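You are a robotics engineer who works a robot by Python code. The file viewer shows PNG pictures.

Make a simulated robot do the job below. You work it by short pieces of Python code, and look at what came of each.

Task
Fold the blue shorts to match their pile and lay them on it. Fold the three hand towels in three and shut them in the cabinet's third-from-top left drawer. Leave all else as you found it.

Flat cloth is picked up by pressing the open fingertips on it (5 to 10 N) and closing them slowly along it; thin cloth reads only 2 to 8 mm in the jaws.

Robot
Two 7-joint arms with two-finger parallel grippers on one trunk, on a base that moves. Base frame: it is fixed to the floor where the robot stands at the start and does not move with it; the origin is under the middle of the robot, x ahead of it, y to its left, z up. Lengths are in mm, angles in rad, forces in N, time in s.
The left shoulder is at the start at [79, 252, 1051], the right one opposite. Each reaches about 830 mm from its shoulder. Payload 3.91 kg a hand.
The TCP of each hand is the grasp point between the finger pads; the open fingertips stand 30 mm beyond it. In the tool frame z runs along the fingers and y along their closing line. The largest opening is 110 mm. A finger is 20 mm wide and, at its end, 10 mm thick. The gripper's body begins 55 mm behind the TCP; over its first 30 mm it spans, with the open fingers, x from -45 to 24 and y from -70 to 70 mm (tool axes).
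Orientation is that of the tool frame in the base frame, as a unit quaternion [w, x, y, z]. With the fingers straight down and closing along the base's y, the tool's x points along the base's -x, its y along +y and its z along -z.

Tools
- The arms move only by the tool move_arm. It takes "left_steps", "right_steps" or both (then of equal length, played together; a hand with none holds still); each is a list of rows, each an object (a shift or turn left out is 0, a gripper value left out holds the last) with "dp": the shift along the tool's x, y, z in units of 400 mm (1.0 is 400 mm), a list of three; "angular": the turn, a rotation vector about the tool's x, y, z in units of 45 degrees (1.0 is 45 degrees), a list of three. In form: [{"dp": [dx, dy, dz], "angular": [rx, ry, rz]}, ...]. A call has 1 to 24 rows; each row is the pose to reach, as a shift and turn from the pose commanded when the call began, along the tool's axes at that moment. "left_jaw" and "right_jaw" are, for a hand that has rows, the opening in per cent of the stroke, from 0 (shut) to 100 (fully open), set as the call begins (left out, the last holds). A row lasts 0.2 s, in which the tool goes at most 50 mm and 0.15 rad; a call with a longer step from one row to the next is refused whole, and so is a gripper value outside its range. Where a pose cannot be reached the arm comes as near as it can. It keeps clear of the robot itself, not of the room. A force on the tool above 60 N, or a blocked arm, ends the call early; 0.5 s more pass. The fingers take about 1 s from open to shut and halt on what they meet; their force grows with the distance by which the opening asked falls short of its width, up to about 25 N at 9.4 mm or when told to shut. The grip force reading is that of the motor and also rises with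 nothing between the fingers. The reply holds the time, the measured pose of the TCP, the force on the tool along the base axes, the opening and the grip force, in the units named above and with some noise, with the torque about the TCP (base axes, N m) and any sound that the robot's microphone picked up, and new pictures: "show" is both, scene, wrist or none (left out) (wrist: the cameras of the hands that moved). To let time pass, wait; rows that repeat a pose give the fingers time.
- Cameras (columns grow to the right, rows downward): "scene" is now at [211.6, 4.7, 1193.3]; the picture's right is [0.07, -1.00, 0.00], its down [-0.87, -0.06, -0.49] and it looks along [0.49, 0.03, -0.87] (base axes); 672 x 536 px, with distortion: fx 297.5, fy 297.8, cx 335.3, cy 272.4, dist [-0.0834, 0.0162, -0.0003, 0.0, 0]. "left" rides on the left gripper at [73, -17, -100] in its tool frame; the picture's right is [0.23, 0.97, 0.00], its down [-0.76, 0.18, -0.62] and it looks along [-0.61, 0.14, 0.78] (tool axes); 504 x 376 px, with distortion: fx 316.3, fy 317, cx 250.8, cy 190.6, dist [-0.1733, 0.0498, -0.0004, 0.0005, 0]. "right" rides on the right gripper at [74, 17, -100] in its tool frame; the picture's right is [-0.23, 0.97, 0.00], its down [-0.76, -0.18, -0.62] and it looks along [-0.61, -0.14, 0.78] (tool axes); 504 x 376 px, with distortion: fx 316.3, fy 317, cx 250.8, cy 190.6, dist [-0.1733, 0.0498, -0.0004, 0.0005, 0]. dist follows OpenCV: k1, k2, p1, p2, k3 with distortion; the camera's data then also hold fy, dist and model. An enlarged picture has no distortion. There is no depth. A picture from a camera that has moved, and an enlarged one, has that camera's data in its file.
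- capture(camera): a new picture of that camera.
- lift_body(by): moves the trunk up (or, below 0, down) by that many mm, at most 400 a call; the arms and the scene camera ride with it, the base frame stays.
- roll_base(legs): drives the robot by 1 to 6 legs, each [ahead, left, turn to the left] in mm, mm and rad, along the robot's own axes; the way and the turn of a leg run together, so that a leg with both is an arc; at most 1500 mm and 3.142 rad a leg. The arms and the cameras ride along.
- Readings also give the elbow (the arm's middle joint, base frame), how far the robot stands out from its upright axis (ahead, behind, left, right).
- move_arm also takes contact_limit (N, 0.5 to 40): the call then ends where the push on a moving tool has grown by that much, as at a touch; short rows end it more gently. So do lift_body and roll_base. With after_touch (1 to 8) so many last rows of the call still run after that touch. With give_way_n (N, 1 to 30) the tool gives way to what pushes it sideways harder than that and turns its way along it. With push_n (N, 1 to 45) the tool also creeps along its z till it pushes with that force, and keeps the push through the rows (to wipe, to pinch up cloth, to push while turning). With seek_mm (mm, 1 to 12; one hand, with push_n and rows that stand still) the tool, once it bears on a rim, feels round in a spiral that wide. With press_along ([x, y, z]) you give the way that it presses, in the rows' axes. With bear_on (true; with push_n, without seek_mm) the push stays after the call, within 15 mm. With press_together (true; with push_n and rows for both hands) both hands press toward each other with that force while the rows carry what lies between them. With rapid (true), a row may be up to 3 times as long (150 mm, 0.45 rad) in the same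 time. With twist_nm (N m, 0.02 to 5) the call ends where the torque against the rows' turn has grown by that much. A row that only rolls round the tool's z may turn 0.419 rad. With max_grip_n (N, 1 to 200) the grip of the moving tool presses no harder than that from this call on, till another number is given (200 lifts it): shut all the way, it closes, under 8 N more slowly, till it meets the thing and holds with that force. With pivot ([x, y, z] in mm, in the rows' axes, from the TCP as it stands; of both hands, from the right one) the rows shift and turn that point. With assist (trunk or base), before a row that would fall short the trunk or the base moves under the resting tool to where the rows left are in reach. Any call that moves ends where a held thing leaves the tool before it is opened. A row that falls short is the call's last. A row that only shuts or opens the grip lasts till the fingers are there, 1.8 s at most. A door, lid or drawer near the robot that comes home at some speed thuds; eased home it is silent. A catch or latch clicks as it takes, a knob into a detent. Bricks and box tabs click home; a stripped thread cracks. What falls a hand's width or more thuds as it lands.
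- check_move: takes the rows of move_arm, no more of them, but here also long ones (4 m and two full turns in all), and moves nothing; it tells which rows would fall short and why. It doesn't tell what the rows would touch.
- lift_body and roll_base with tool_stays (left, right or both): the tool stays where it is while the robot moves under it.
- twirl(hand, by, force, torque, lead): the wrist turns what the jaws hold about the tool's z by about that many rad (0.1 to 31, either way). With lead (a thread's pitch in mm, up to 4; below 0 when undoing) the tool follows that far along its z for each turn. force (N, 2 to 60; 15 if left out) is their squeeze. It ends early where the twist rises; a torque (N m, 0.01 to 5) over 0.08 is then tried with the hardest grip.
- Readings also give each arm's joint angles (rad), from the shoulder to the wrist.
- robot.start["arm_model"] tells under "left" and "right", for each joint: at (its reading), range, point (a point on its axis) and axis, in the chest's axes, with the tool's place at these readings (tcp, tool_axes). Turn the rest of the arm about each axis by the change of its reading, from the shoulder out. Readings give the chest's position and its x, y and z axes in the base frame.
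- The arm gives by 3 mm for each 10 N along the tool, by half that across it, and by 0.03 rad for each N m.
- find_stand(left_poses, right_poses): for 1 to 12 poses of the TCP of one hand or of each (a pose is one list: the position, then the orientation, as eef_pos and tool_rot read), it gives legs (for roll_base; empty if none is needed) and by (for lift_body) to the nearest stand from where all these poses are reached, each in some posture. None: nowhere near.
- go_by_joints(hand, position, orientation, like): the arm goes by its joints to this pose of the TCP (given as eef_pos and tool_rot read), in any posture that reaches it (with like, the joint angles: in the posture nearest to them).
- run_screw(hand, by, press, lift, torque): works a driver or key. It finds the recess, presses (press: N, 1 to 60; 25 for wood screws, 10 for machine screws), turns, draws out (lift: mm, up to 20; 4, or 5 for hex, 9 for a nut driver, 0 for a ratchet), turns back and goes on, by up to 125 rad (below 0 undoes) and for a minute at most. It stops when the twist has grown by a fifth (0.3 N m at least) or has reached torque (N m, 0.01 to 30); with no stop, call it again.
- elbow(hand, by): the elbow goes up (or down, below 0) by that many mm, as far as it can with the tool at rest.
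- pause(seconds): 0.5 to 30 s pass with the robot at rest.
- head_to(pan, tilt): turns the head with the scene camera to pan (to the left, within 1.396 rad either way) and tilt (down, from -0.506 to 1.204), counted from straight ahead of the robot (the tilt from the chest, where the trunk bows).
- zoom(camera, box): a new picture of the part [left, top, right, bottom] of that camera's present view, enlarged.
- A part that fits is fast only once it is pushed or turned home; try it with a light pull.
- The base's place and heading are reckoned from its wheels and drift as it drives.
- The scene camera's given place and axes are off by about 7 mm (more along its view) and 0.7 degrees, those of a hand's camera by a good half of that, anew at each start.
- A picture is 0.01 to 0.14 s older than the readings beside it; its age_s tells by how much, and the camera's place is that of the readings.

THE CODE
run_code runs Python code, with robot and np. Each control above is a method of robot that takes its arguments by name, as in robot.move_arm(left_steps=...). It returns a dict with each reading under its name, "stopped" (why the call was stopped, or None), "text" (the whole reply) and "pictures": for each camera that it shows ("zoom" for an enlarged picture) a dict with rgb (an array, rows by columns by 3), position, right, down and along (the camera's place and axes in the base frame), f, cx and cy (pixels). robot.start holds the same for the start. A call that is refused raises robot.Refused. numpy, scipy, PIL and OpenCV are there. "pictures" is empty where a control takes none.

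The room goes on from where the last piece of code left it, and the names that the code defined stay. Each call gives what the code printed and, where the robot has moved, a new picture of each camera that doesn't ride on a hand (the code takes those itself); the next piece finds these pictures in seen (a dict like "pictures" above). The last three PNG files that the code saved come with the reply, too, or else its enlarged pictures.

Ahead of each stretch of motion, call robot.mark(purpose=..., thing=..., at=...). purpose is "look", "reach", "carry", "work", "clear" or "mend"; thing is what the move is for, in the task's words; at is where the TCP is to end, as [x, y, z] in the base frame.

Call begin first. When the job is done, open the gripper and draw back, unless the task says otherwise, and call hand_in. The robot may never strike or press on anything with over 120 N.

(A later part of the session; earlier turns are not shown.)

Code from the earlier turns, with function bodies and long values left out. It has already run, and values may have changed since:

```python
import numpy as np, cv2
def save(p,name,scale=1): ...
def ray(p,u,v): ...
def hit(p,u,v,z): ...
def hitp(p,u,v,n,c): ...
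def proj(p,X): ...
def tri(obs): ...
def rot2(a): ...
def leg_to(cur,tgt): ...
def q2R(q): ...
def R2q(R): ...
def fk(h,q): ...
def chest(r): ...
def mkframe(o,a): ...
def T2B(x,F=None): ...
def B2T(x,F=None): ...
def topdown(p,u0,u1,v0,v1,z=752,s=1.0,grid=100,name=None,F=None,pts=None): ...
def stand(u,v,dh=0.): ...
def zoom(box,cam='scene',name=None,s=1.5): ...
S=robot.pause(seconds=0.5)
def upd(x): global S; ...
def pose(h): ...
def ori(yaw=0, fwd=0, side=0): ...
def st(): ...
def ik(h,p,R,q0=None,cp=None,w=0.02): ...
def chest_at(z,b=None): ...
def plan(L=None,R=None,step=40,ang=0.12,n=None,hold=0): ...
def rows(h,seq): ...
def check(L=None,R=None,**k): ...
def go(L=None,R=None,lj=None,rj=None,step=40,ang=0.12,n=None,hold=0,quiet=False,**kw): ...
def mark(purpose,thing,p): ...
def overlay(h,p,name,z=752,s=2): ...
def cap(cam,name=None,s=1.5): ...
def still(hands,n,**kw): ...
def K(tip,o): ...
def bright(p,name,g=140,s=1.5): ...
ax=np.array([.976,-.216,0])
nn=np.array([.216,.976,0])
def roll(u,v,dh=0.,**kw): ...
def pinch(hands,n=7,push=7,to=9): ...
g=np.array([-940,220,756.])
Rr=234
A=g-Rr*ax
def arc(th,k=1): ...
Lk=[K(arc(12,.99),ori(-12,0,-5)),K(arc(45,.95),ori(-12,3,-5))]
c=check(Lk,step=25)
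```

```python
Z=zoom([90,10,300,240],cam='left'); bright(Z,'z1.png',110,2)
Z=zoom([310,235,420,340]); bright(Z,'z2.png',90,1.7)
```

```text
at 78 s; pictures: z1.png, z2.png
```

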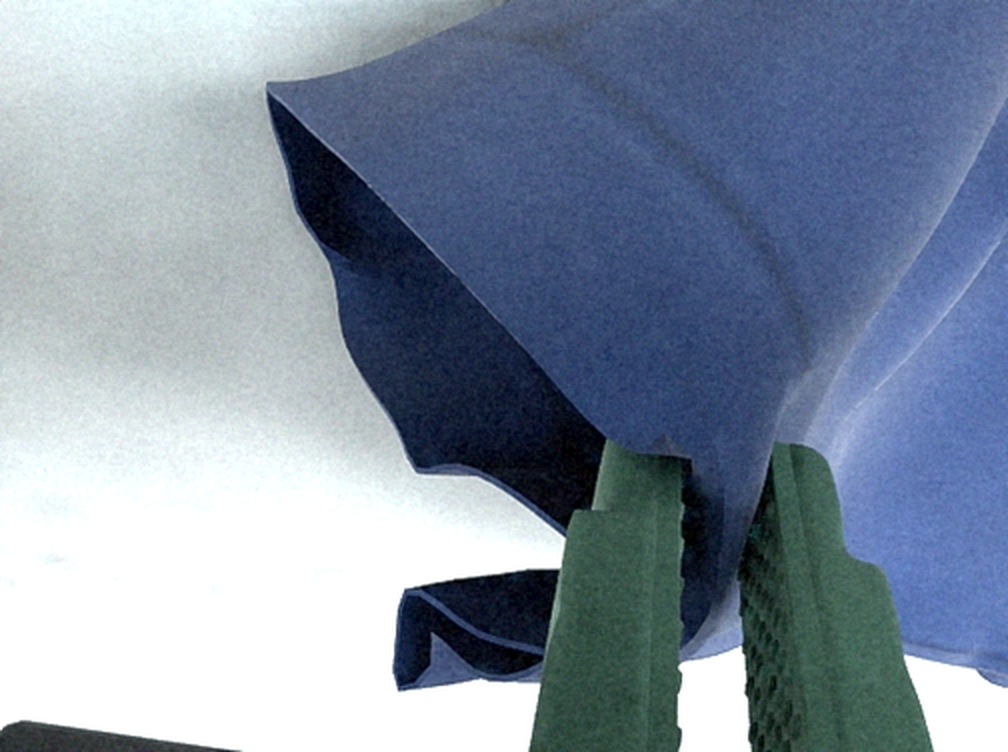

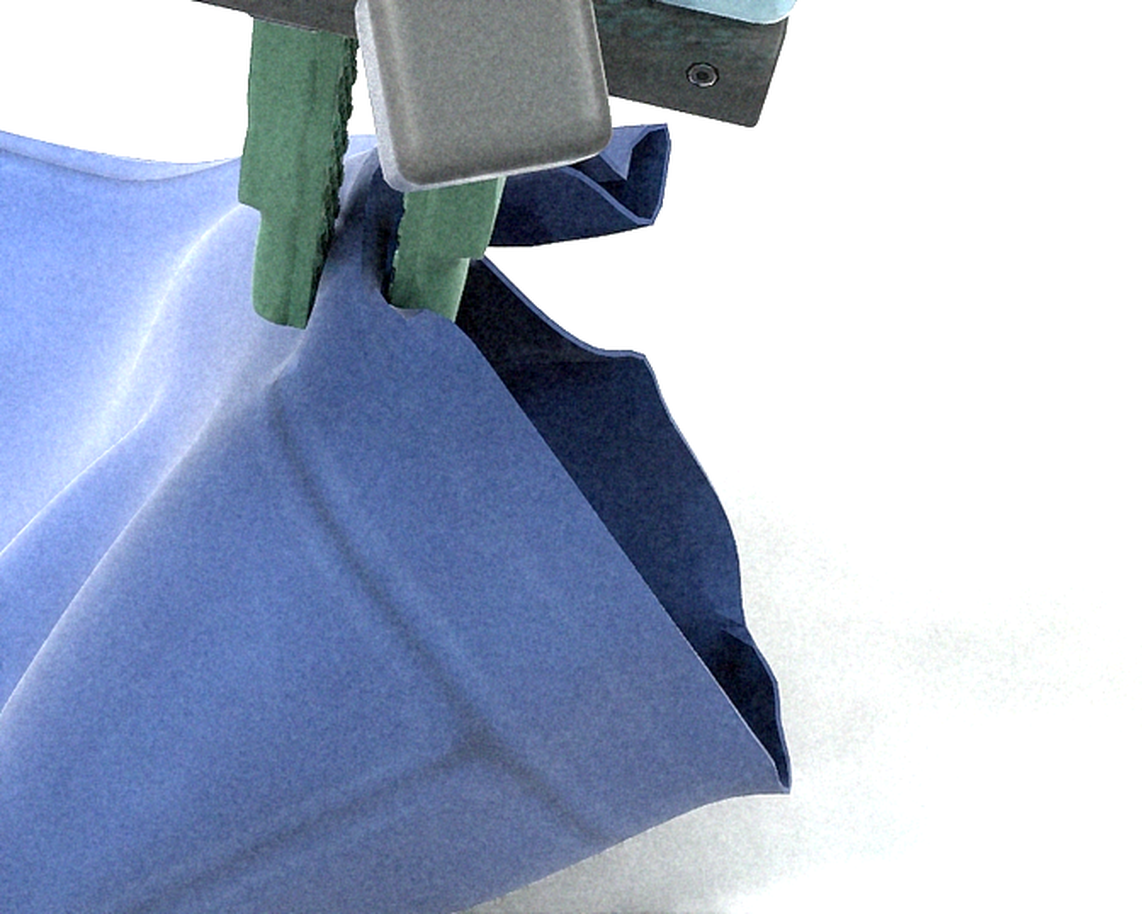

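```python
Lk=[K(arc(28,1.02),ori(-12,2,-5)),K(arc(12,1.03),ori(-12,0,-5)),K(arc(1.5,1.03),ori(-12,0,-5))]
c=check(Lk,step=25)
if 'every row is in reach' in c['text']:
    mark('mend','blue shorts',Lk[-1][0])
    go(Lk,step=22,quiet=True)
    still(['left'],2,left_jaw=55)
    go([K(arc(1.5,1.03)+[-3,-5,30],ori(-12,0,-2)),K([-965,150,815],ori(-12))],step=25)
    HL=cap('left','left.png',2)
    Z=zoom([140,200,440,420],name='z1.png')
```

```text
rows 8 every row is in reach
TEXT ["left joints allow a turn about the tool's z of: [4.014, -1.92]"]
TEXT ["left joints allow a turn about the tool's z of: [4.363, -1.745]"]
left tcp [-965.9  149.7  845.1] tip [-965.7  149.8  815.1] z [   1.    0. -100.] x [-21. -98.  -0.] gap 60.9 gf 0.0 F [-0.1 -0.1  0.1] q [1.937, 0.147, -1.508, 1.707, 1.401, -1.623, 1.354]
right tcp [-640.3  178.1  919.7] tip [-640.3  178.2  889.7] z [  -0.    0. -100.] x [  -1. -100.   -0.] gap 46.2 gf 0.2 F [0.3 0.1 0.1] q [1.95, 1.168, -1.276, 1.929, 1.559, -1.723, 0.735]
t 82.9 stopped None base [-1013.   -283.9] -0.017 chest [-1009.8  -231.5  1089.6] pitch 0.544 out [530.0, 310.0, 320.0, 620.0]
at 83 s; pictures: scene, left.png, z1.png
```

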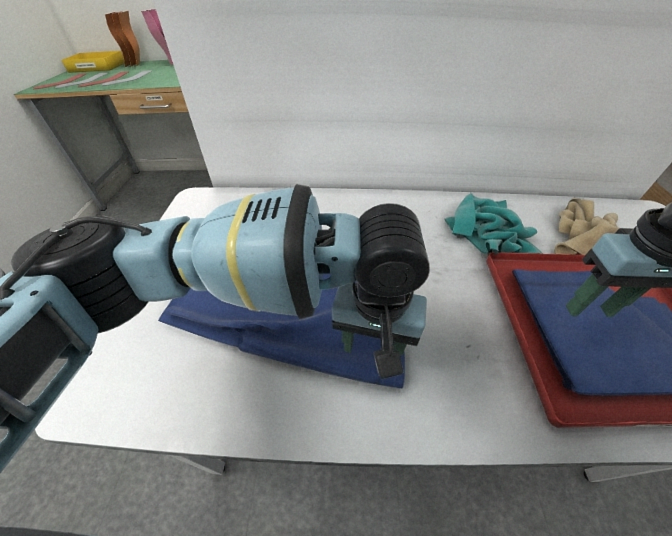

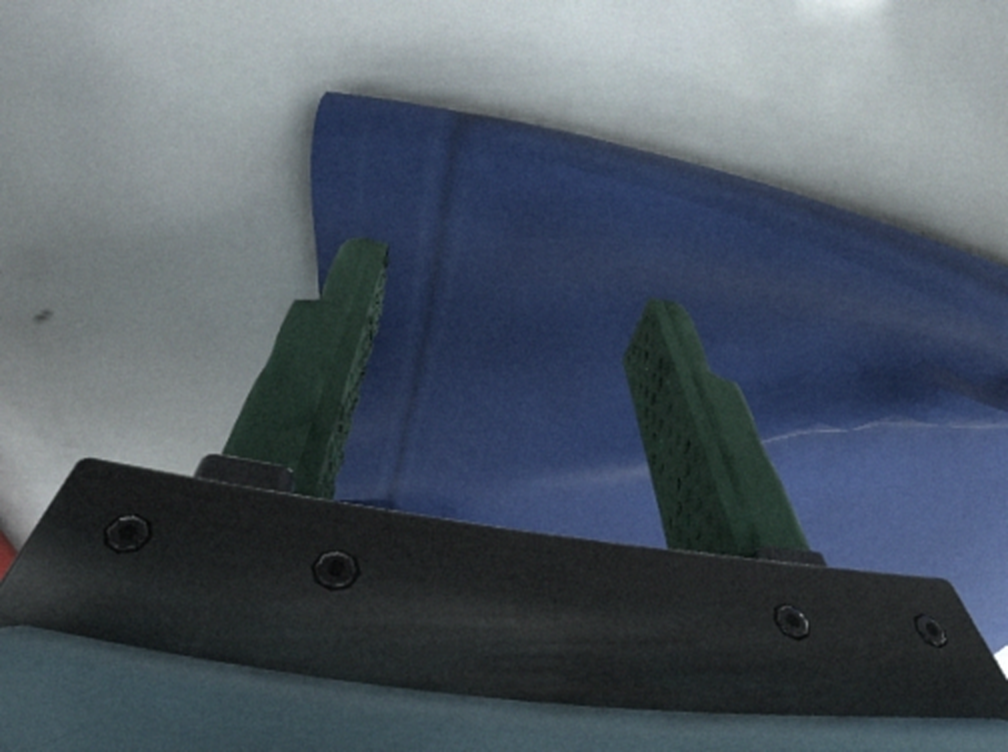

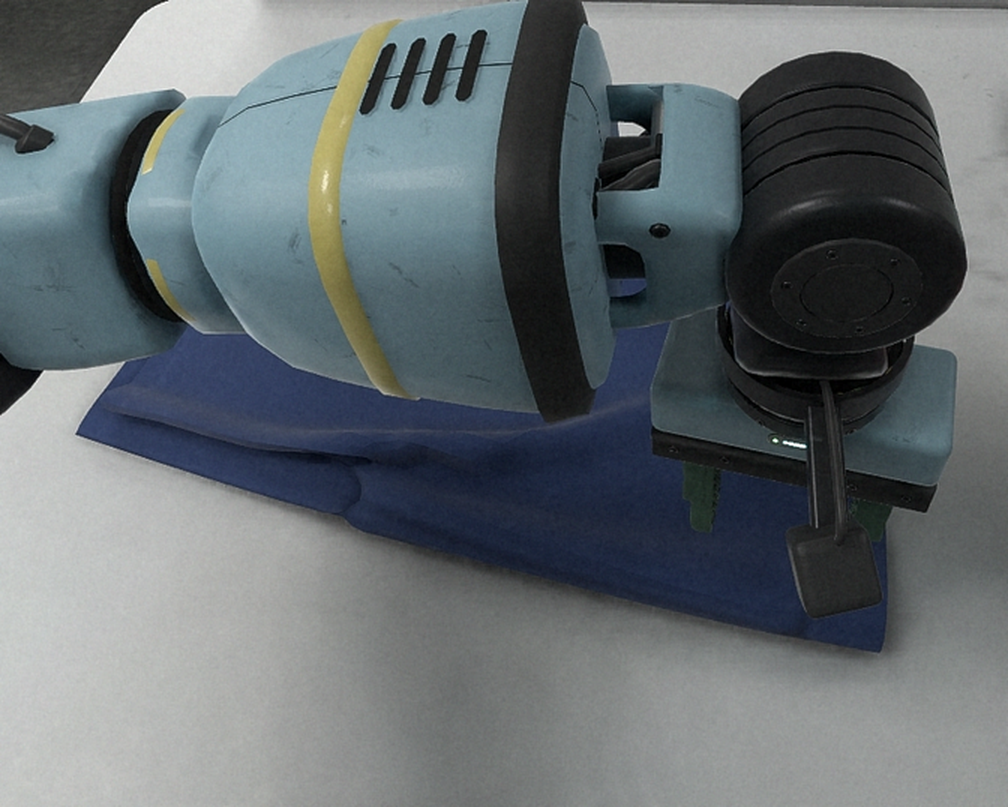

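```python
c0=B2T(hit(HL,327/2,93/2,760)); c1=B2T(hit(HL,311/2,170/2,760)); c2=B2T(hit(HL,335/2,498/2,760)); c3=B2T(hit(HL,800/2,195/2,760)); print(c0,c1,c2,c3)
gl=c0+24*nn-18*ax; gl[2]=800; print(gl)
Lk=[K(gl,ori(-12))]; Rk=[K([-815,235,830],ori(95))]
c=check(Lk,Rk)
if 'every row is in reach' in c['text']:
    mark('reach','blue shorts',Rk[-1][0])
    go(Lk,Rk,lj=50,rj=50)
    HL=cap('left'); overlay('left',HL,'left.png',z=755); HR=cap('right'); bright(HR,'right.png',190,2)
```

```text
[-912.7  113.3  760. ] [-904.8  135.9  760. ] [-889.9  280.8  760. ] [-1055.4   139.8   760. ]
[-925.1  140.6  800. ]
rows 14 every row is in reach
TEXT ["left joints allow a turn about the tool's z of: [4.363, -1.745]", "right joints allow a turn about the tool's z of: [3.665, -2.269]"]
left tcp [-924.5  140.1  830.2] tip [-924.6  140.   800.2] z [  -0.   -0. -100.] x [-20. -98.   0.] gap 54.9 gf 0.1 F [-0.1 -0.4  0. ] q [1.923, 0.019, -1.541, 1.599, 1.381, -1.606, 1.386]
right tcp [-814.8  234.9  860. ] tip [-814.8  234.9  830. ] z [   0.   -0. -100.] x [100.   9.   0.] gap 55.3 gf 0.0 F [ 0.2 -0.1  0.2] q [1.92, 0.674, -1.395, 1.738, 1.431, -1.651, -0.635]
t 86.1 stopped None base [-1013.   -283.9] -0.017 chest [-1009.6  -231.4  1089.3] pitch 0.545 out [590.0, 310.0, 310.0, 510.0]
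at 86 s; pictures: scene, left.png, right.png
```

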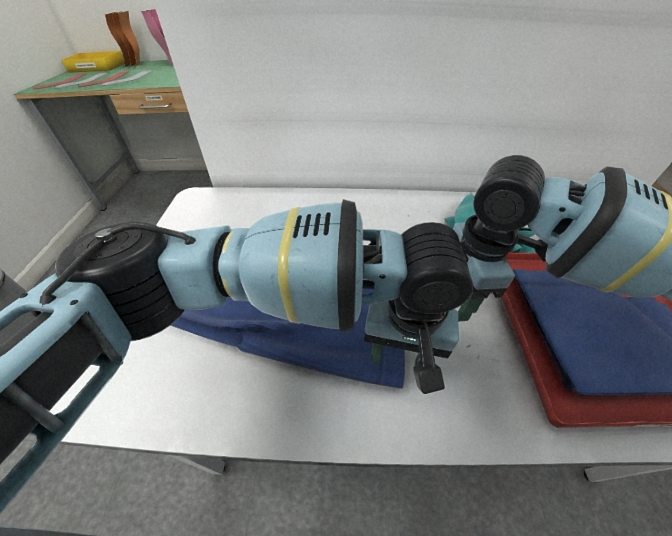

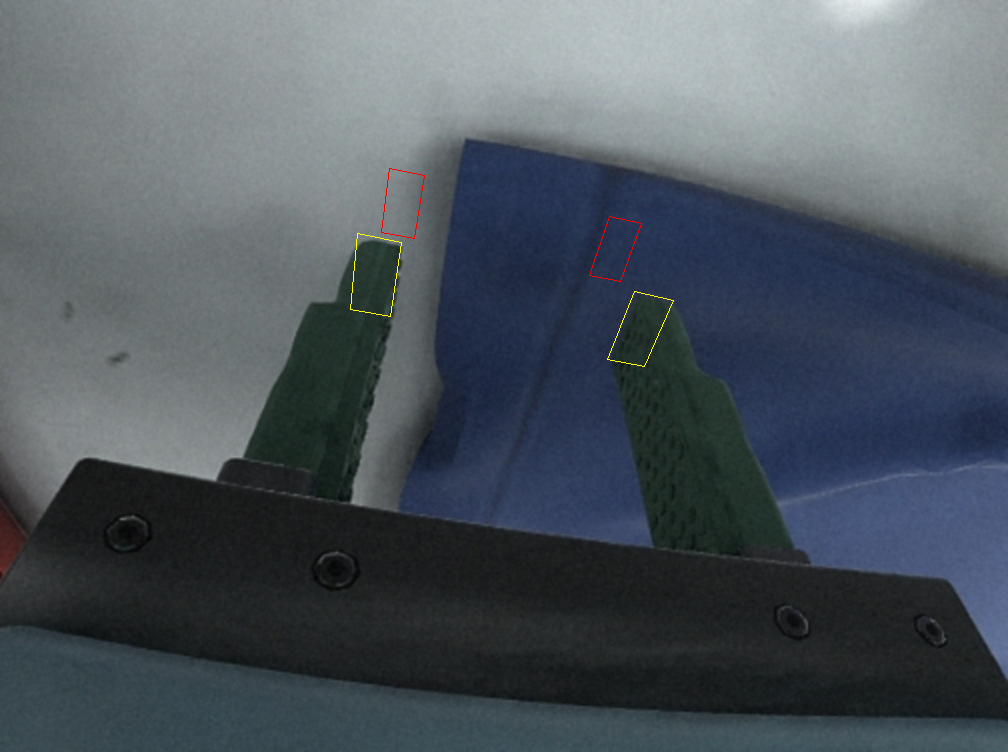

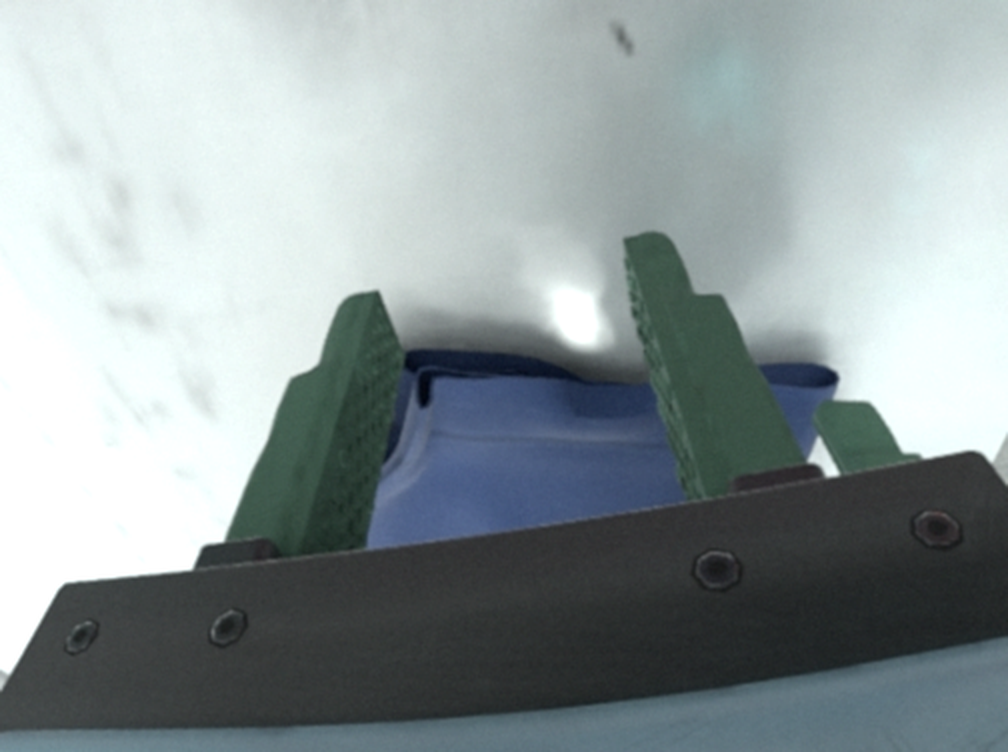

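```python
f0=B2T(hit(HR,405/2,353/2,758)); f1=B2T(hit(HR,435/2,377/2,765)); f2=B2T(hit(HR,838/2,375/2,760)); print(f0,f1,f2)
gr=np.array([*(f0-27*nn-20*ax)[:2],800]); print(gr,np.linalg.norm(gr-gl))
Rk=[K([-850,275,820],ori(140)),K(gr,ori(168))]
c=check(None,Rk)
if 'every row is in reach' in c['text']:
    mark('reach','blue shorts',Rk[-1][0])
    go(None,Rk)
    HR=cap('right'); overlay('right',HR,'right.png',z=755)
```

```text
[-874.5  283.8  758. ] [-882.6  272.8  765. ] [-907.8  109.3  760. ]
[-899.9  261.8  800. ] 123.81787529766365
rows 11 every row is in reach
TEXT ["right joints allow a turn about the tool's z of: [5.061, -1.047]"]
left tcp [-924.7  140.2  830.2] tip [-924.8  140.2  800.2] z [  -0.   -0. -100.] x [-20. -98.   0.] gap 54.9 gf 0.1 F [ 0.1 -0.3 -0.2] q [1.923, 0.019, -1.539, 1.599, 1.381, -1.606, 1.386]
right tcp [-900.2  261.9  829.7] tip [-900.1  262.   799.7] z [   0.    0. -100.] x [21. 98.  0.] gap 55.3 gf 0.0 F [0.3 0.2 0. ] q [1.941, 0.419, -1.496, 1.525, 1.407, -1.566, -1.85]
t 88.7 stopped None base [-1013.   -283.9] -0.017 chest [-1010.   -231.3  1089. ] pitch 0.545 out [650.0, 310.0, 310.0, 430.0]
at 89 s; pictures: scene, right.png
```

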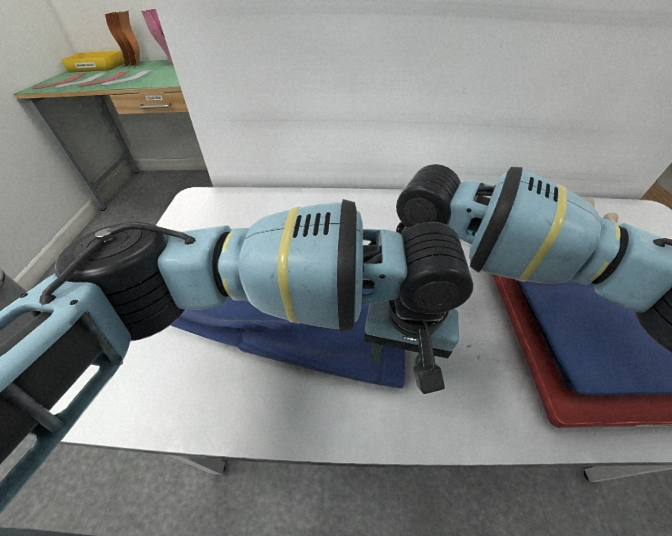

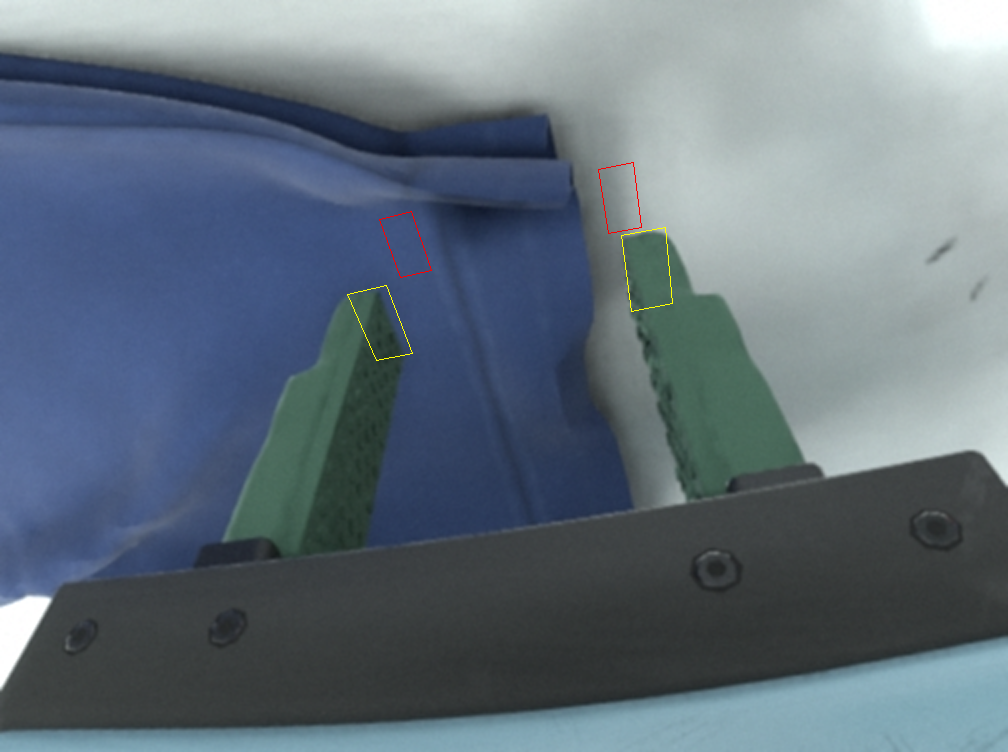

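```python
gl=np.array([-927,139,764.]); gr=np.array([-903,263,767.])
Lk=[K(gl,ori(-12,0,-4))]; Rk=[K(gr,ori(168,0,-4))]
c=check(Lk+[K(gl-[0,0,14],ori(-12,0,-4))],Rk+[K(gr-[0,0,14],ori(168,0,-4))])
if 'every row is in reach' in c['text']:
    mark('reach','blue shorts',Lk[-1][0])
    go(Lk,Rk,step=20,quiet=True)
    still(['left','right'],6,push_n=8); st()
    mark('work','blue shorts',gl+[0,0,18])
    pinch(['left','right'],n=3,push=8); st()
    HL=cap('left','left.png',2);HR=cap('right','right.png',2)
```

```text
rows 2 every row is in reach
TEXT ["left joints allow a turn about the tool's z of: [4.363, -1.745]", "right joints allow a turn about the tool's z of: [5.061, -1.047]"]
left tcp [-924.9  138.9  782.2] tip [-927.1  138.9  752.3] z [  -7.    0. -100.] x [-21. -98.   1.] gap 55.1 gf 0.7 F [-0.6  0.1  8.7] q [1.862, -0.023, -1.616, 1.518, 1.319, -1.592, 1.358]
right tcp [-901.4  262.9  785.2] tip [-903.5  263.   755.3] z [  -7.    0. -100.] x [21. 98. -1.] gap 55.4 gf 0.3 F [2.8 0.4 8.1] q [1.848, 0.435, -1.492, 1.494, 1.367, -1.456, -1.895]
t 91.0 stopped None base [-1013.   -283.9] -0.017 chest [-1009.8  -232.4  1089.3] pitch 0.544 out [650.0, 310.0, 310.0, 430.0]
slow [(16.7, 4.9), (18.9, 4.8)] 94.9
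full [(8.7, 17.5), (13.3, 24.6)] 95.9
left tcp [-924.8  139.5  784.9] tip [-926.8  139.5  755. ] z [  -7.    0. -100.] x [-21. -98.   1.] gap 8.7 gf 17.5 F [0.2 0.5 9.2] q [1.862, -0.021, -1.606, 1.52, 1.319, -1.597, 1.356]
right tcp [-902.1  263.   787.1] tip [-904.4  263.   757.2] z [  -8.    0. -100.] x [20. 98. -1.] gap 13.3 gf 24.6 F [ 0.8 -1.   9.6] q [1.847, 0.435, -1.485, 1.494, 1.368, -1.457, -1.904]
t 95.9 stopped None base [-1013.   -283.9] -0.017 chest [-1010.   -232.5  1089.2] pitch 0.544 out [650.0, 310.0, 310.0, 440.0]
at 96 s; pictures: scene, left.png, right.png
```

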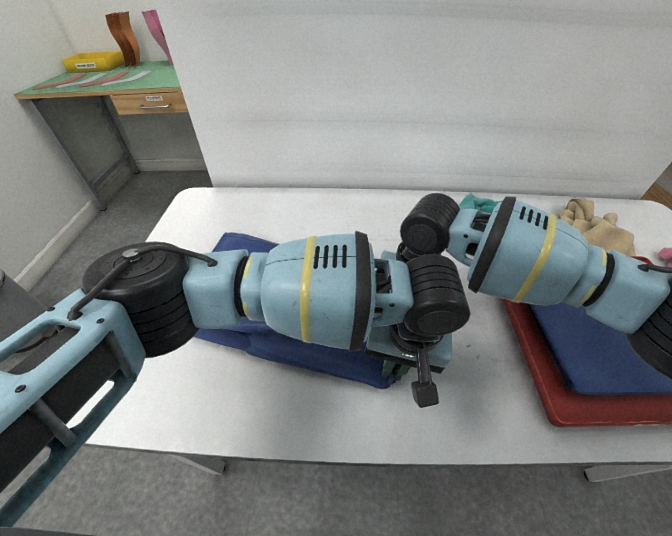

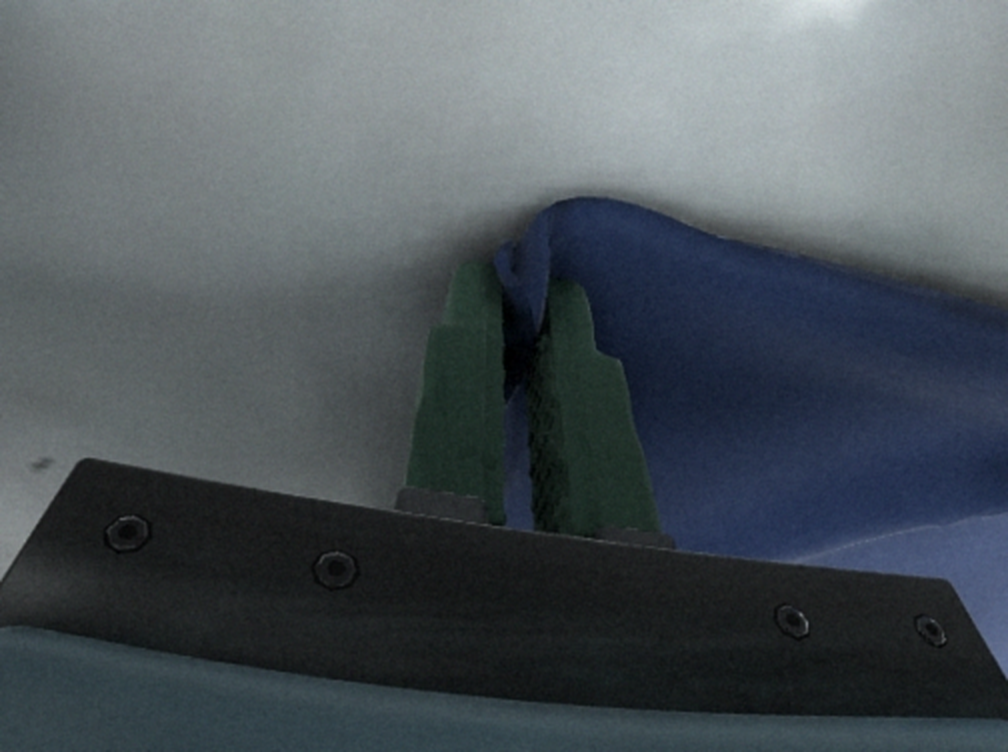

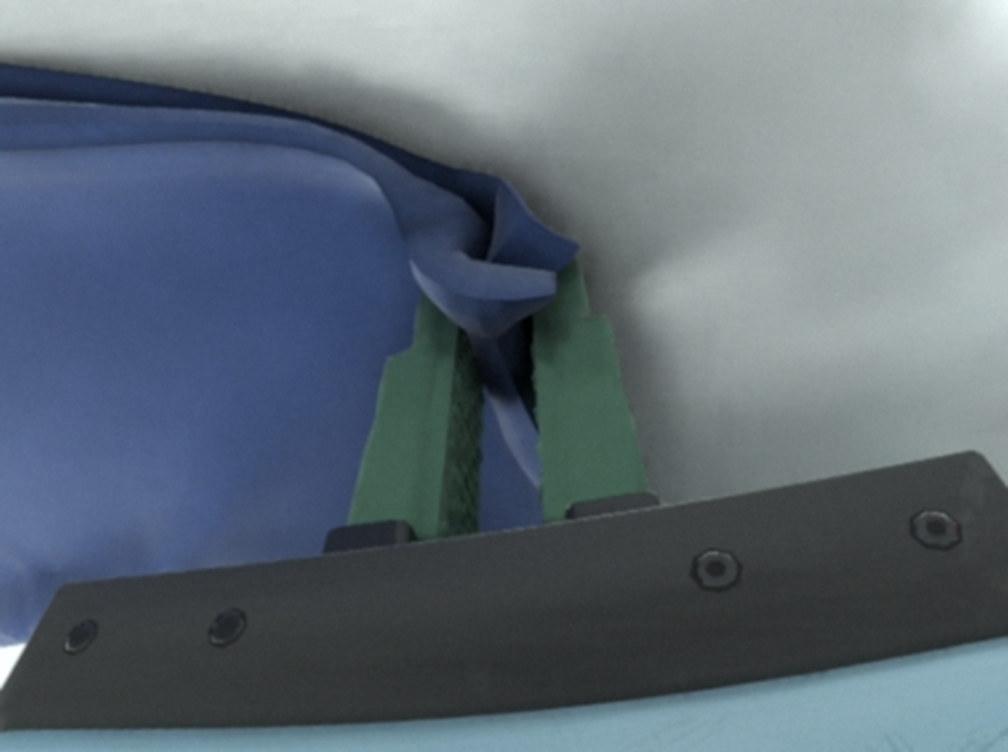

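```python
D=np.array([23,127,0.])
for uu,vv in ((-900,95),(-915,100),(-930,110)):
    tips=[np.array([-925,137,790.]),np.array([(uu-925)/2,(vv+137)/2-10,880.]),np.array([uu,vv,985.])]
    Lk=[K(t,ori(-11,f,-3)) for t,f in zip(tips,(0,5,10))]; Rk=[K(t+D+[0,0,2],ori(169,f,-3)) for t,f in zip(tips,(0,3,6))]
    c=check(Lk,Rk,step=25)
    if 'every row is in reach' in c['text']:
        mark('work','blue shorts',Lk[-1][0])
        go(Lk,Rk,step=25)
        HL=cap('left','left.png',1.5);HR=cap('right','right.png',1.5)
        P=cap('scene'); topdown(P,-1560,-760,-50,720,s=1.2,grid=50,name='a.png')
        break
```

```text
rows 10 every row is in reach
TEXT ["left joints allow a turn about the tool's z of: [4.538, -1.396]", "right joints allow a turn about the tool's z of: [4.712, -1.222]"]
off target left [-1.1  0.3 -3.9] 0.003
off target right [-1.   0.8 -5.1] 0.009
left tcp [-899.5   90.1 1010.6] tip [-901.2   95.3  981.1] z [ -5.  17. -98.] x [-20. -97. -16.] gap 6.1 gf 11.6 F [-0.4  0.2 -0.6] q [2.375, -0.099, -1.442, 1.679, 1.682, -1.735, 1.609]
right tcp [-876.4  219.7 1011.7] tip [-877.9  222.7  981.9] z [ -5.  10. -99.] x [20. 98.  9.] gap 12.8 gf 24.0 F [-0.1 -0.3 -1.3] q [2.183, 0.555, -1.295, 1.778, 1.618, -1.784, -1.733]
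t 98.4 stopped None base [-1013.  -284.] -0.017 chest [-1009.8  -231.4  1090. ] pitch 0.544 out [600.0, 310.0, 310.0, 480.0]
at 99 s; pictures: scene, left.png, right.png, a.png
```

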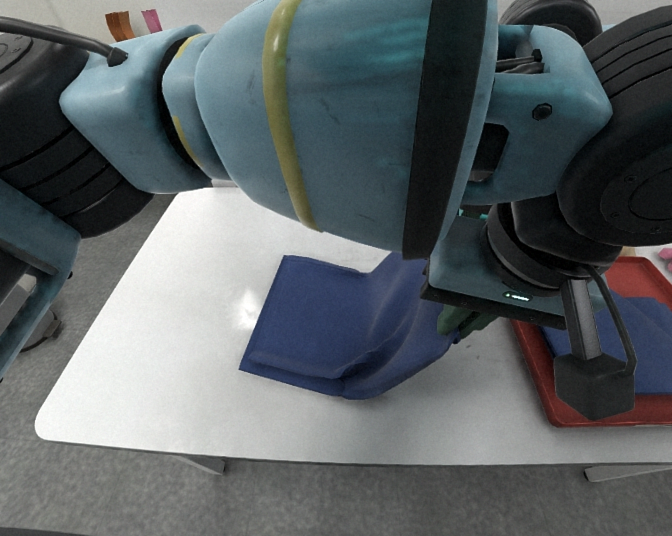

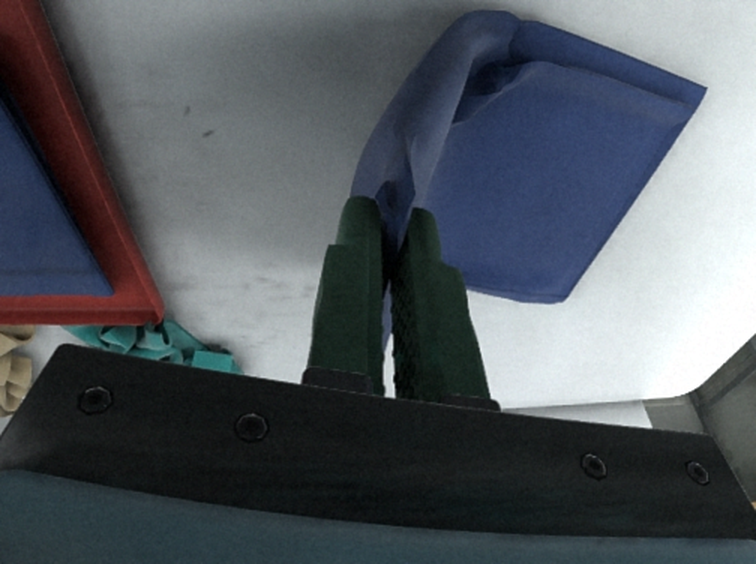

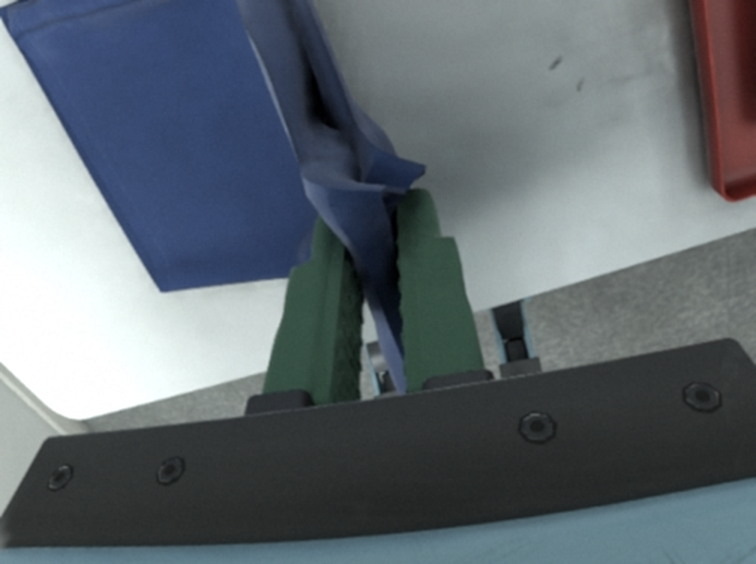

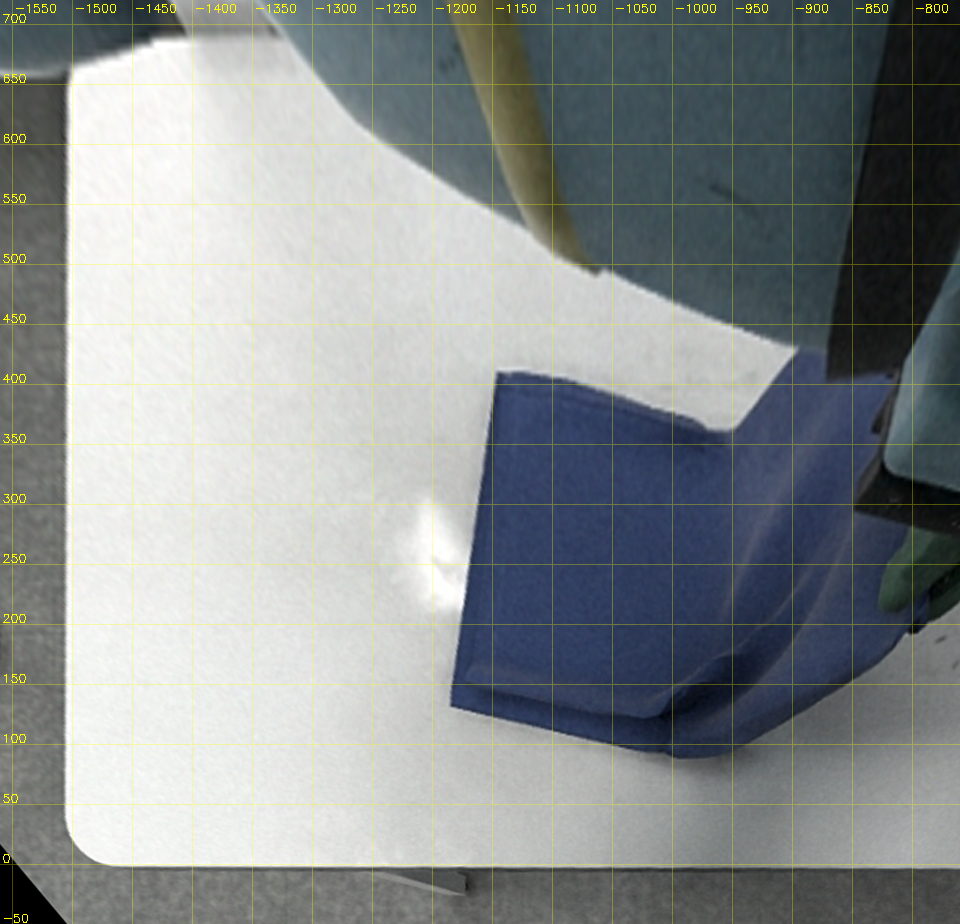

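```python
ax=np.array([.991,-.135,0]); nn=np.array([.135,.991,0]); up=np.array([0,0,1.])
A=np.array([-1189,96,762.])+26*nn+205*ax; D=128*nn; Rr=231
for fe,se in ((15,25),(18,12),(20,0),(25,-10)):
    Lk=[];Rk=[]
    for th,k,w in ((85,1.0,0.1),(115,.93,.3),(140,.9,.6),(160,.95,.85),(175,1.0,1)):
        t=np.radians(th); a=A+Rr*k*(np.cos(t)*ax+np.sin(t)*up)
        Lk.append(K(a,ori(-8,10+(fe-10)*w,se*w))); Rk.append(K(a+D,ori(172,8+(fe-8)*w,se*w)))
    print(fe,se,a); c=check(Lk,Rk,step=25)
    if 'every row is in reach' in c['text']: break
```

```text
15 25 [-1210.4   125.2   782.1]
rows 17 right hand would fall short: row 11, 12, 13, 14, 15, 16, 17 (row 11: the arm would meet the robot's body; short by 25.0 mm and 0.035 rad; no clear posture reaches the last pose from here; it does with the base 0.0 mm ahead and 200.0 to the left; with assist the robot looks for a place from which the rows are in reach)
18 12 [-1210.4   125.2   782.1]
rows 17 right hand would fall short: row 12, 13, 14, 15, 16, 17 (row 12: the arm would meet the robot's body; short by 6.0 mm and 0.0 rad; no clear posture reaches the last pose from here; it does with the base 71.0 mm ahead and 71.0 to the left; it does with the tool turned by [0.14, 0.471, 0.175] rad about the base axes; with assist the robot looks for a place from which the rows are in reach)
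20 0 [-1210.4   125.2   782.1]
rows 17 right hand would fall short: row 15, 16, 17 (row 15: the arm would meet the robot's body; short by 18.0 mm and 0.017 rad; no clear posture reaches the last pose from here; it does with the base 71.0 mm ahead and 71.0 to the left; it does with the tool turned by [0.087, 0.227, 0.087] rad about the base axes; with assist the robot looks for a place from which the rows are in reach)
25 -10 [-1210.4   125.2   782.1]
rows 17 every row is in reach
at 99 s; pictures: scene
```

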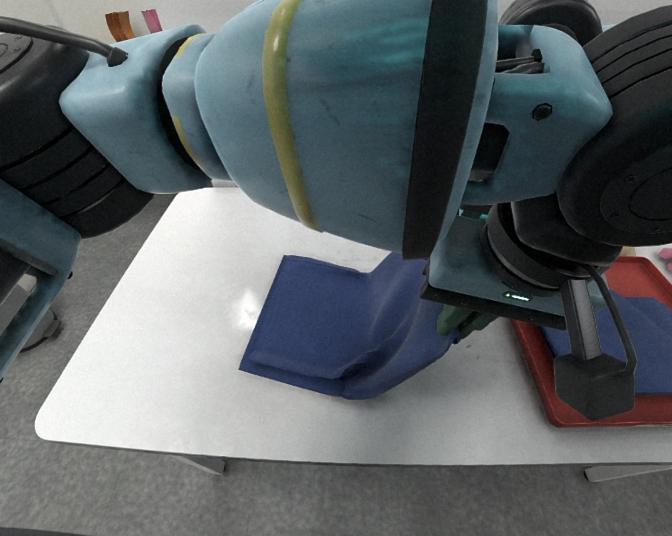

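```python
mark('work','blue shorts',[-1066,100,1010])
roll(-1178,-280,-0.017); st()
P=cap('scene'); topdown(P,-1560,-760,-50,720,s=1.2,grid=50,name='a.png')
for fe,se in ((12,25),(14,15),(16,5)):
    Lk=[];Rk=[]
    for th,k,w in ((135,.93,.45),(158,.96,.8),(175,1.0,1)):
        t=np.radians(th); a=A+Rr*k*(np.cos(t)*ax+np.sin(t)*up)
        Lk.append(K(a,ori(-8,10+(fe-10)*w,se*w))); Rk.append(K(a+D,ori(172,8+(fe-8)*w,se*w)))
    print(fe,se,a); c=check(Lk,Rk,step=25)
    if 'every row is in reach' in c['text']: break
```

```text
left tcp [-1069.7    94.1  1009.7] tip [-1071.3    99.3   980.2] z [ -5.  17. -98.] x [-20. -97. -16.] gap 6.1 gf 12.2 F [-0.1  0.1 -0.6] q [2.374, -0.099, -1.443, 1.679, 1.681, -1.735, 1.611]
right tcp [-1046.3   223.3  1011.6] tip [-1047.8   226.2   981.8] z [ -5.  10. -99.] x [20. 98.  9.] gap 12.8 gf 23.5 F [ 0.2 -0.3 -0.7] q [2.183, 0.557, -1.295, 1.78, 1.616, -1.784, -1.731]
t 101.3 stopped None base [-1179.1  -284.7] -0.021 chest [-1179.8  -227.3  1090.1] pitch 0.544 out [600.0, 310.0, 310.0, 480.0]
12 25 [-1210.4   125.2   782.1]
rows 11 every row is in reach
at 102 s; pictures: scene, a.png
```

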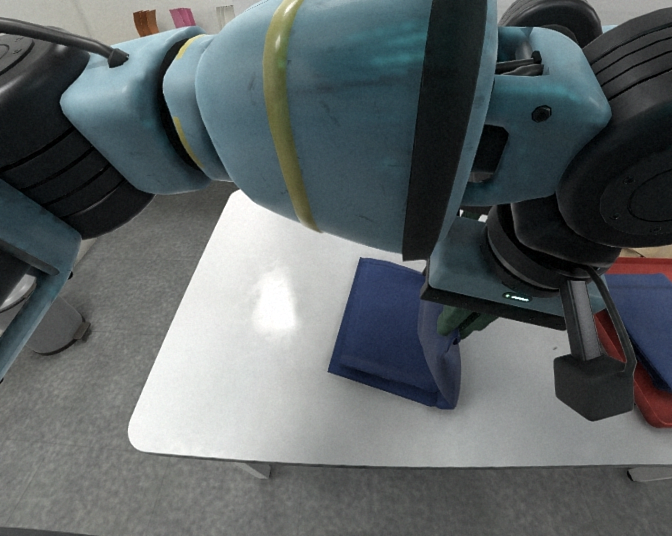

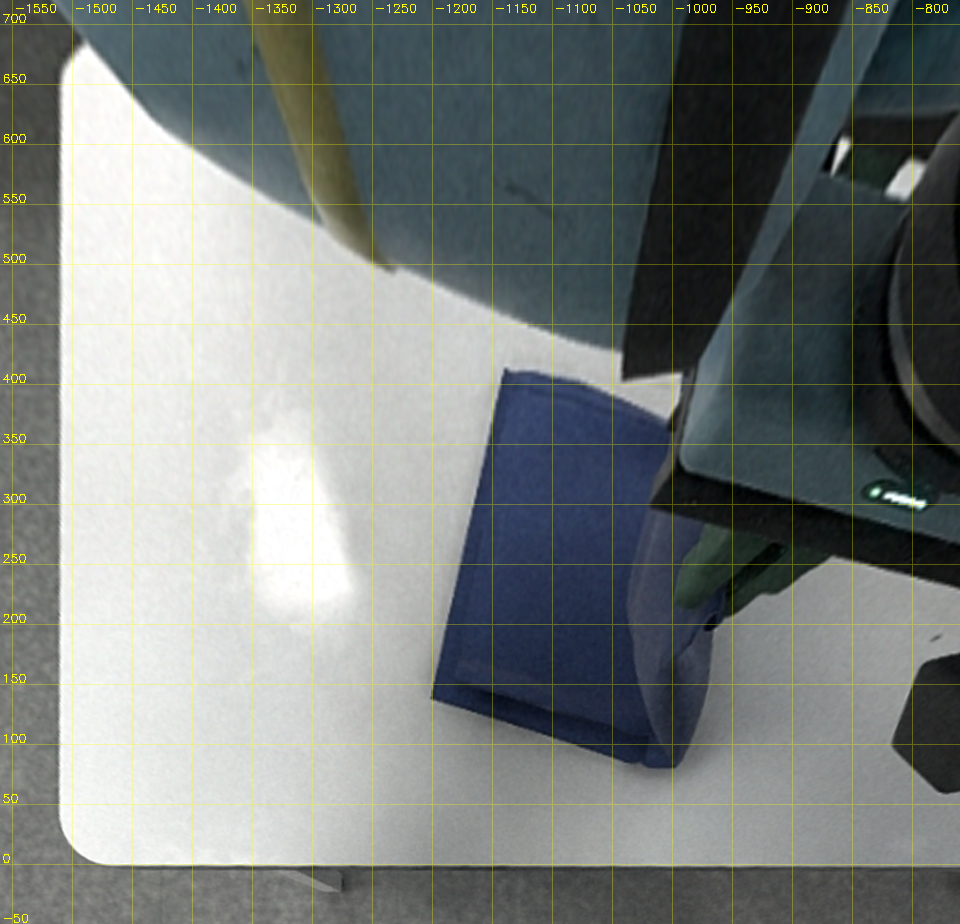

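```python
ax=np.array([.977,-.213,0]); nn=np.array([.213,.977,0])
A=np.array([-1208,103,762.])+26*nn+205*ax; D=128*nn; Rr=231
for fe,se in ((12,25),(14,15),(16,5)):
    Lk=[];Rk=[]
    for th,k,w in ((135,.94,.45),(158,.96,.8),(175,1.0,1)):
        t=np.radians(th); a=A+Rr*k*(np.cos(t)*ax+np.sin(t)*up)
        Lk.append(K(a,ori(-12,10+(fe-10)*w,se*w))); Rk.append(K(a+D,ori(168,8+(fe-8)*w,se*w)))
    print(fe,se,a); c=check(Lk,Rk,step=25)
    if 'every row is in reach' in c['text']:
        mark('work','blue shorts',Lk[-1][0])
        go(Lk,Rk,step=25)
        HL=cap('left','left.png',1.5);HR=cap('right','right.png',1.5)
        P=cap('scene'); topdown(P,-1560,-760,-50,720,s=1.2,grid=50,name='a.png',z=765)
        break
```

```text
12 25 [-1227.    133.8   782.1]
rows 11 every row is in reach
TEXT ["left joints allow a turn about the tool's z of: [2.793, -1.92]", "right joints allow a turn about the tool's z of: [4.712, -1.396]"]
left tcp [-1239.7   127.    809.2] tip [-1227.1   133.    782.6] z [ 42.  20. -89.] x [-14. -95. -28.] gap 6.1 gf 11.3 F [ 0.4  0.3 -0.2] q [1.829, 0.726, -1.625, 2.246, 1.031, -1.08, 1.405]
right tcp [-1212.8   252.6   809.4] tip [-1200.3   258.9   782.9] z [ 42.  21. -88.] x [14. 95. 29.] gap 12.9 gf 24.1 F [ 0.3 -0.3  1.1] q [2.023, -0.183, -1.792, 1.134, 1.258, -1.717, -1.614]
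t 105.3 stopped None base [-1179.3  -284.6] -0.021 chest [-1179.6  -227.6  1091.1] pitch 0.543 out [600.0, 310.0, 510.0, 320.0]
at 105 s; pictures: scene, left.png, right.png, a.png
```

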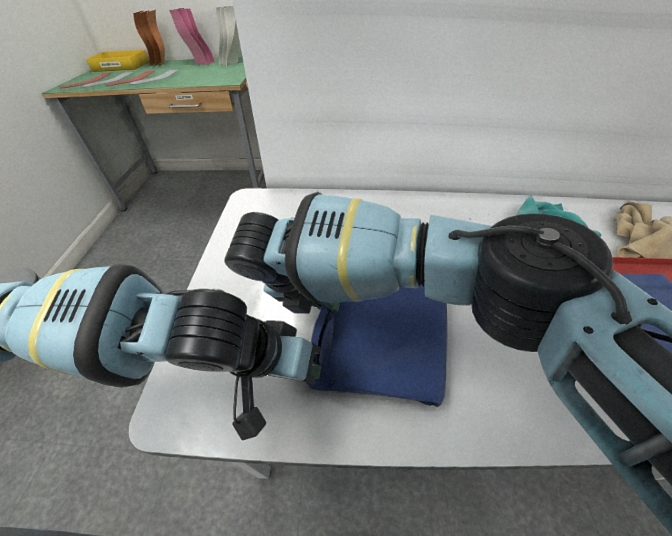

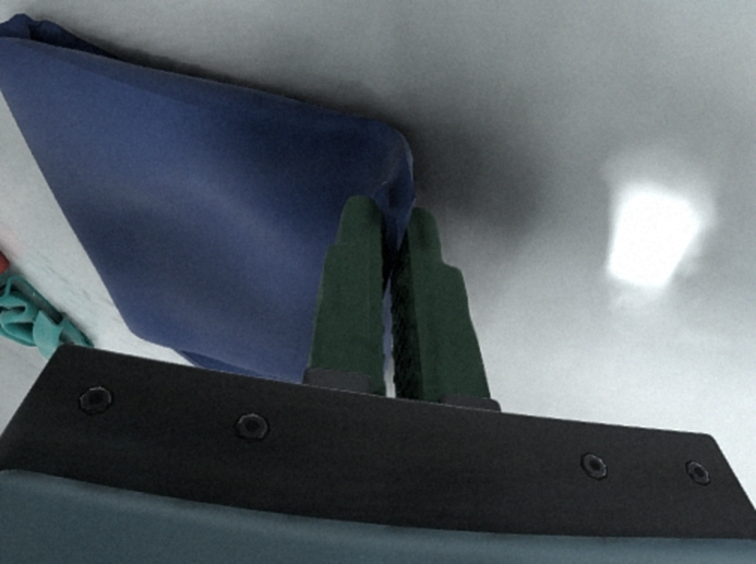

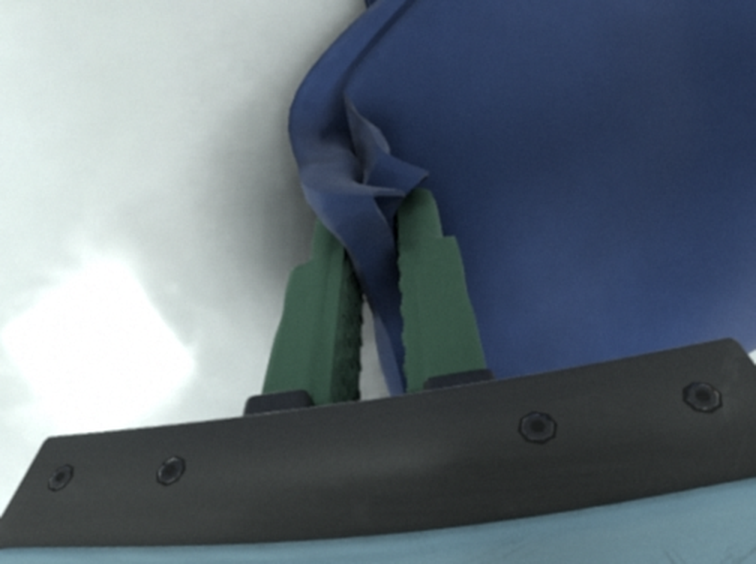

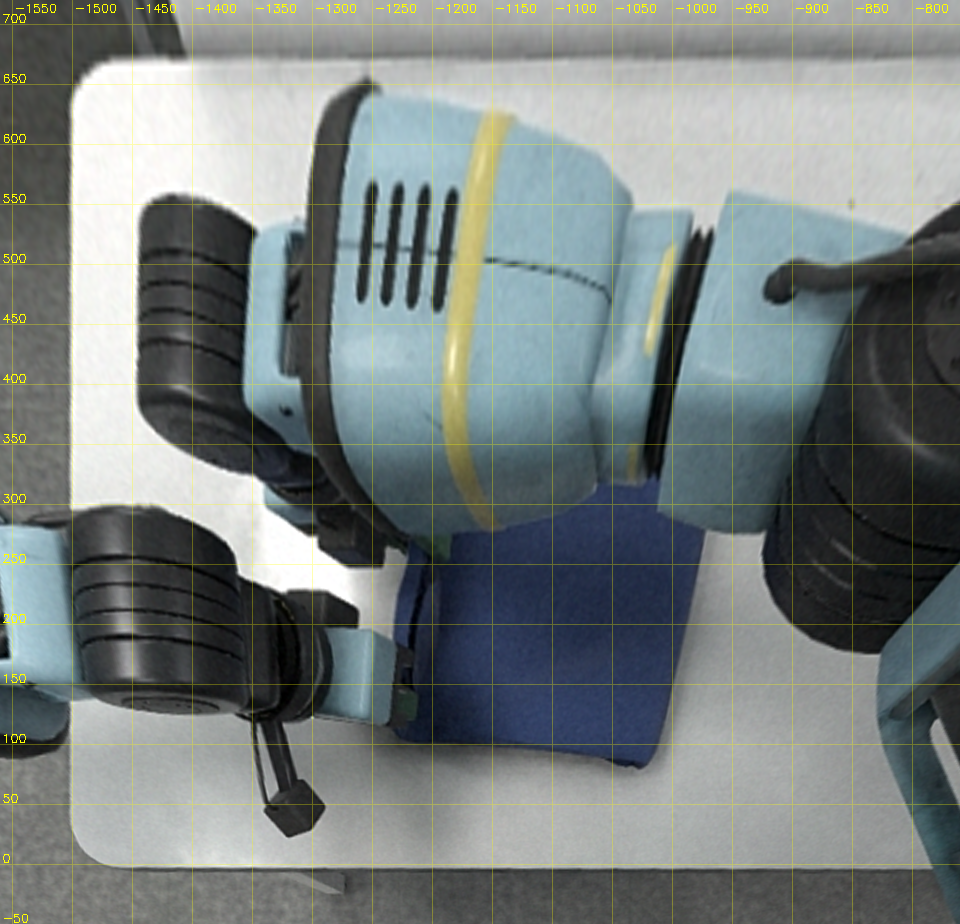

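```python
l0=np.array([-1227,133,782.]); r0=np.array([-1200,259,782.])
Lk=[K(l0-12*ax-6*up,ori(-12,10,8)),K(l0-70*ax-14*up,ori(-12,10,0)),K(l0-85*ax+45*up,ori(-12,10,0))]
Rk=[K(r0-12*ax-3*up,ori(168,10,8)),K(r0-70*ax-11*up,ori(168,10,0)),K(r0-85*ax+45*up,ori(168,10,0))]
c=check(Lk,Rk,step=18)
if 'every row is in reach' in c['text']:
    mark('clear','blue shorts',Lk[-1][0])
    still(['left','right'],2,left_jaw=38,right_jaw=38)
    go(Lk,Rk,step=18)
    HL=cap('left','left.png',1.5);HR=cap('right','right.png',1.5)
```

```text
rows 9 every row is in reach
TEXT ["left joints allow a turn about the tool's z of: [2.967, -1.745]", "right joints allow a turn about the tool's z of: [4.887, -1.222]"]
left tcp [-1310.6   146.    856.5] tip [-1310.6   151.2   827. ] z [  0.  17. -98.] x [-21. -96. -17.] gap 42.2 gf 0.1 F [ 0.3 -0.4  0.2] q [2.073, 0.693, -1.649, 2.206, 1.309, -1.499, 1.335]
right tcp [-1282.8   272.9   855.5] tip [-1282.7   277.9   825.9] z [  0.  17. -99.] x [22. 96. 17.] gap 42.0 gf 0.1 F [0.4 0.1 0.1] q [2.028, -0.161, -1.566, 1.086, 1.326, -1.492, -1.688]
t 112.9 stopped None base [-1179.3  -284.6] -0.021 chest [-1179.6  -227.5  1090.7] pitch 0.543 out [630.0, 310.0, 500.0, 320.0]
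at 113 s; pictures: scene, left.png, right.png
```

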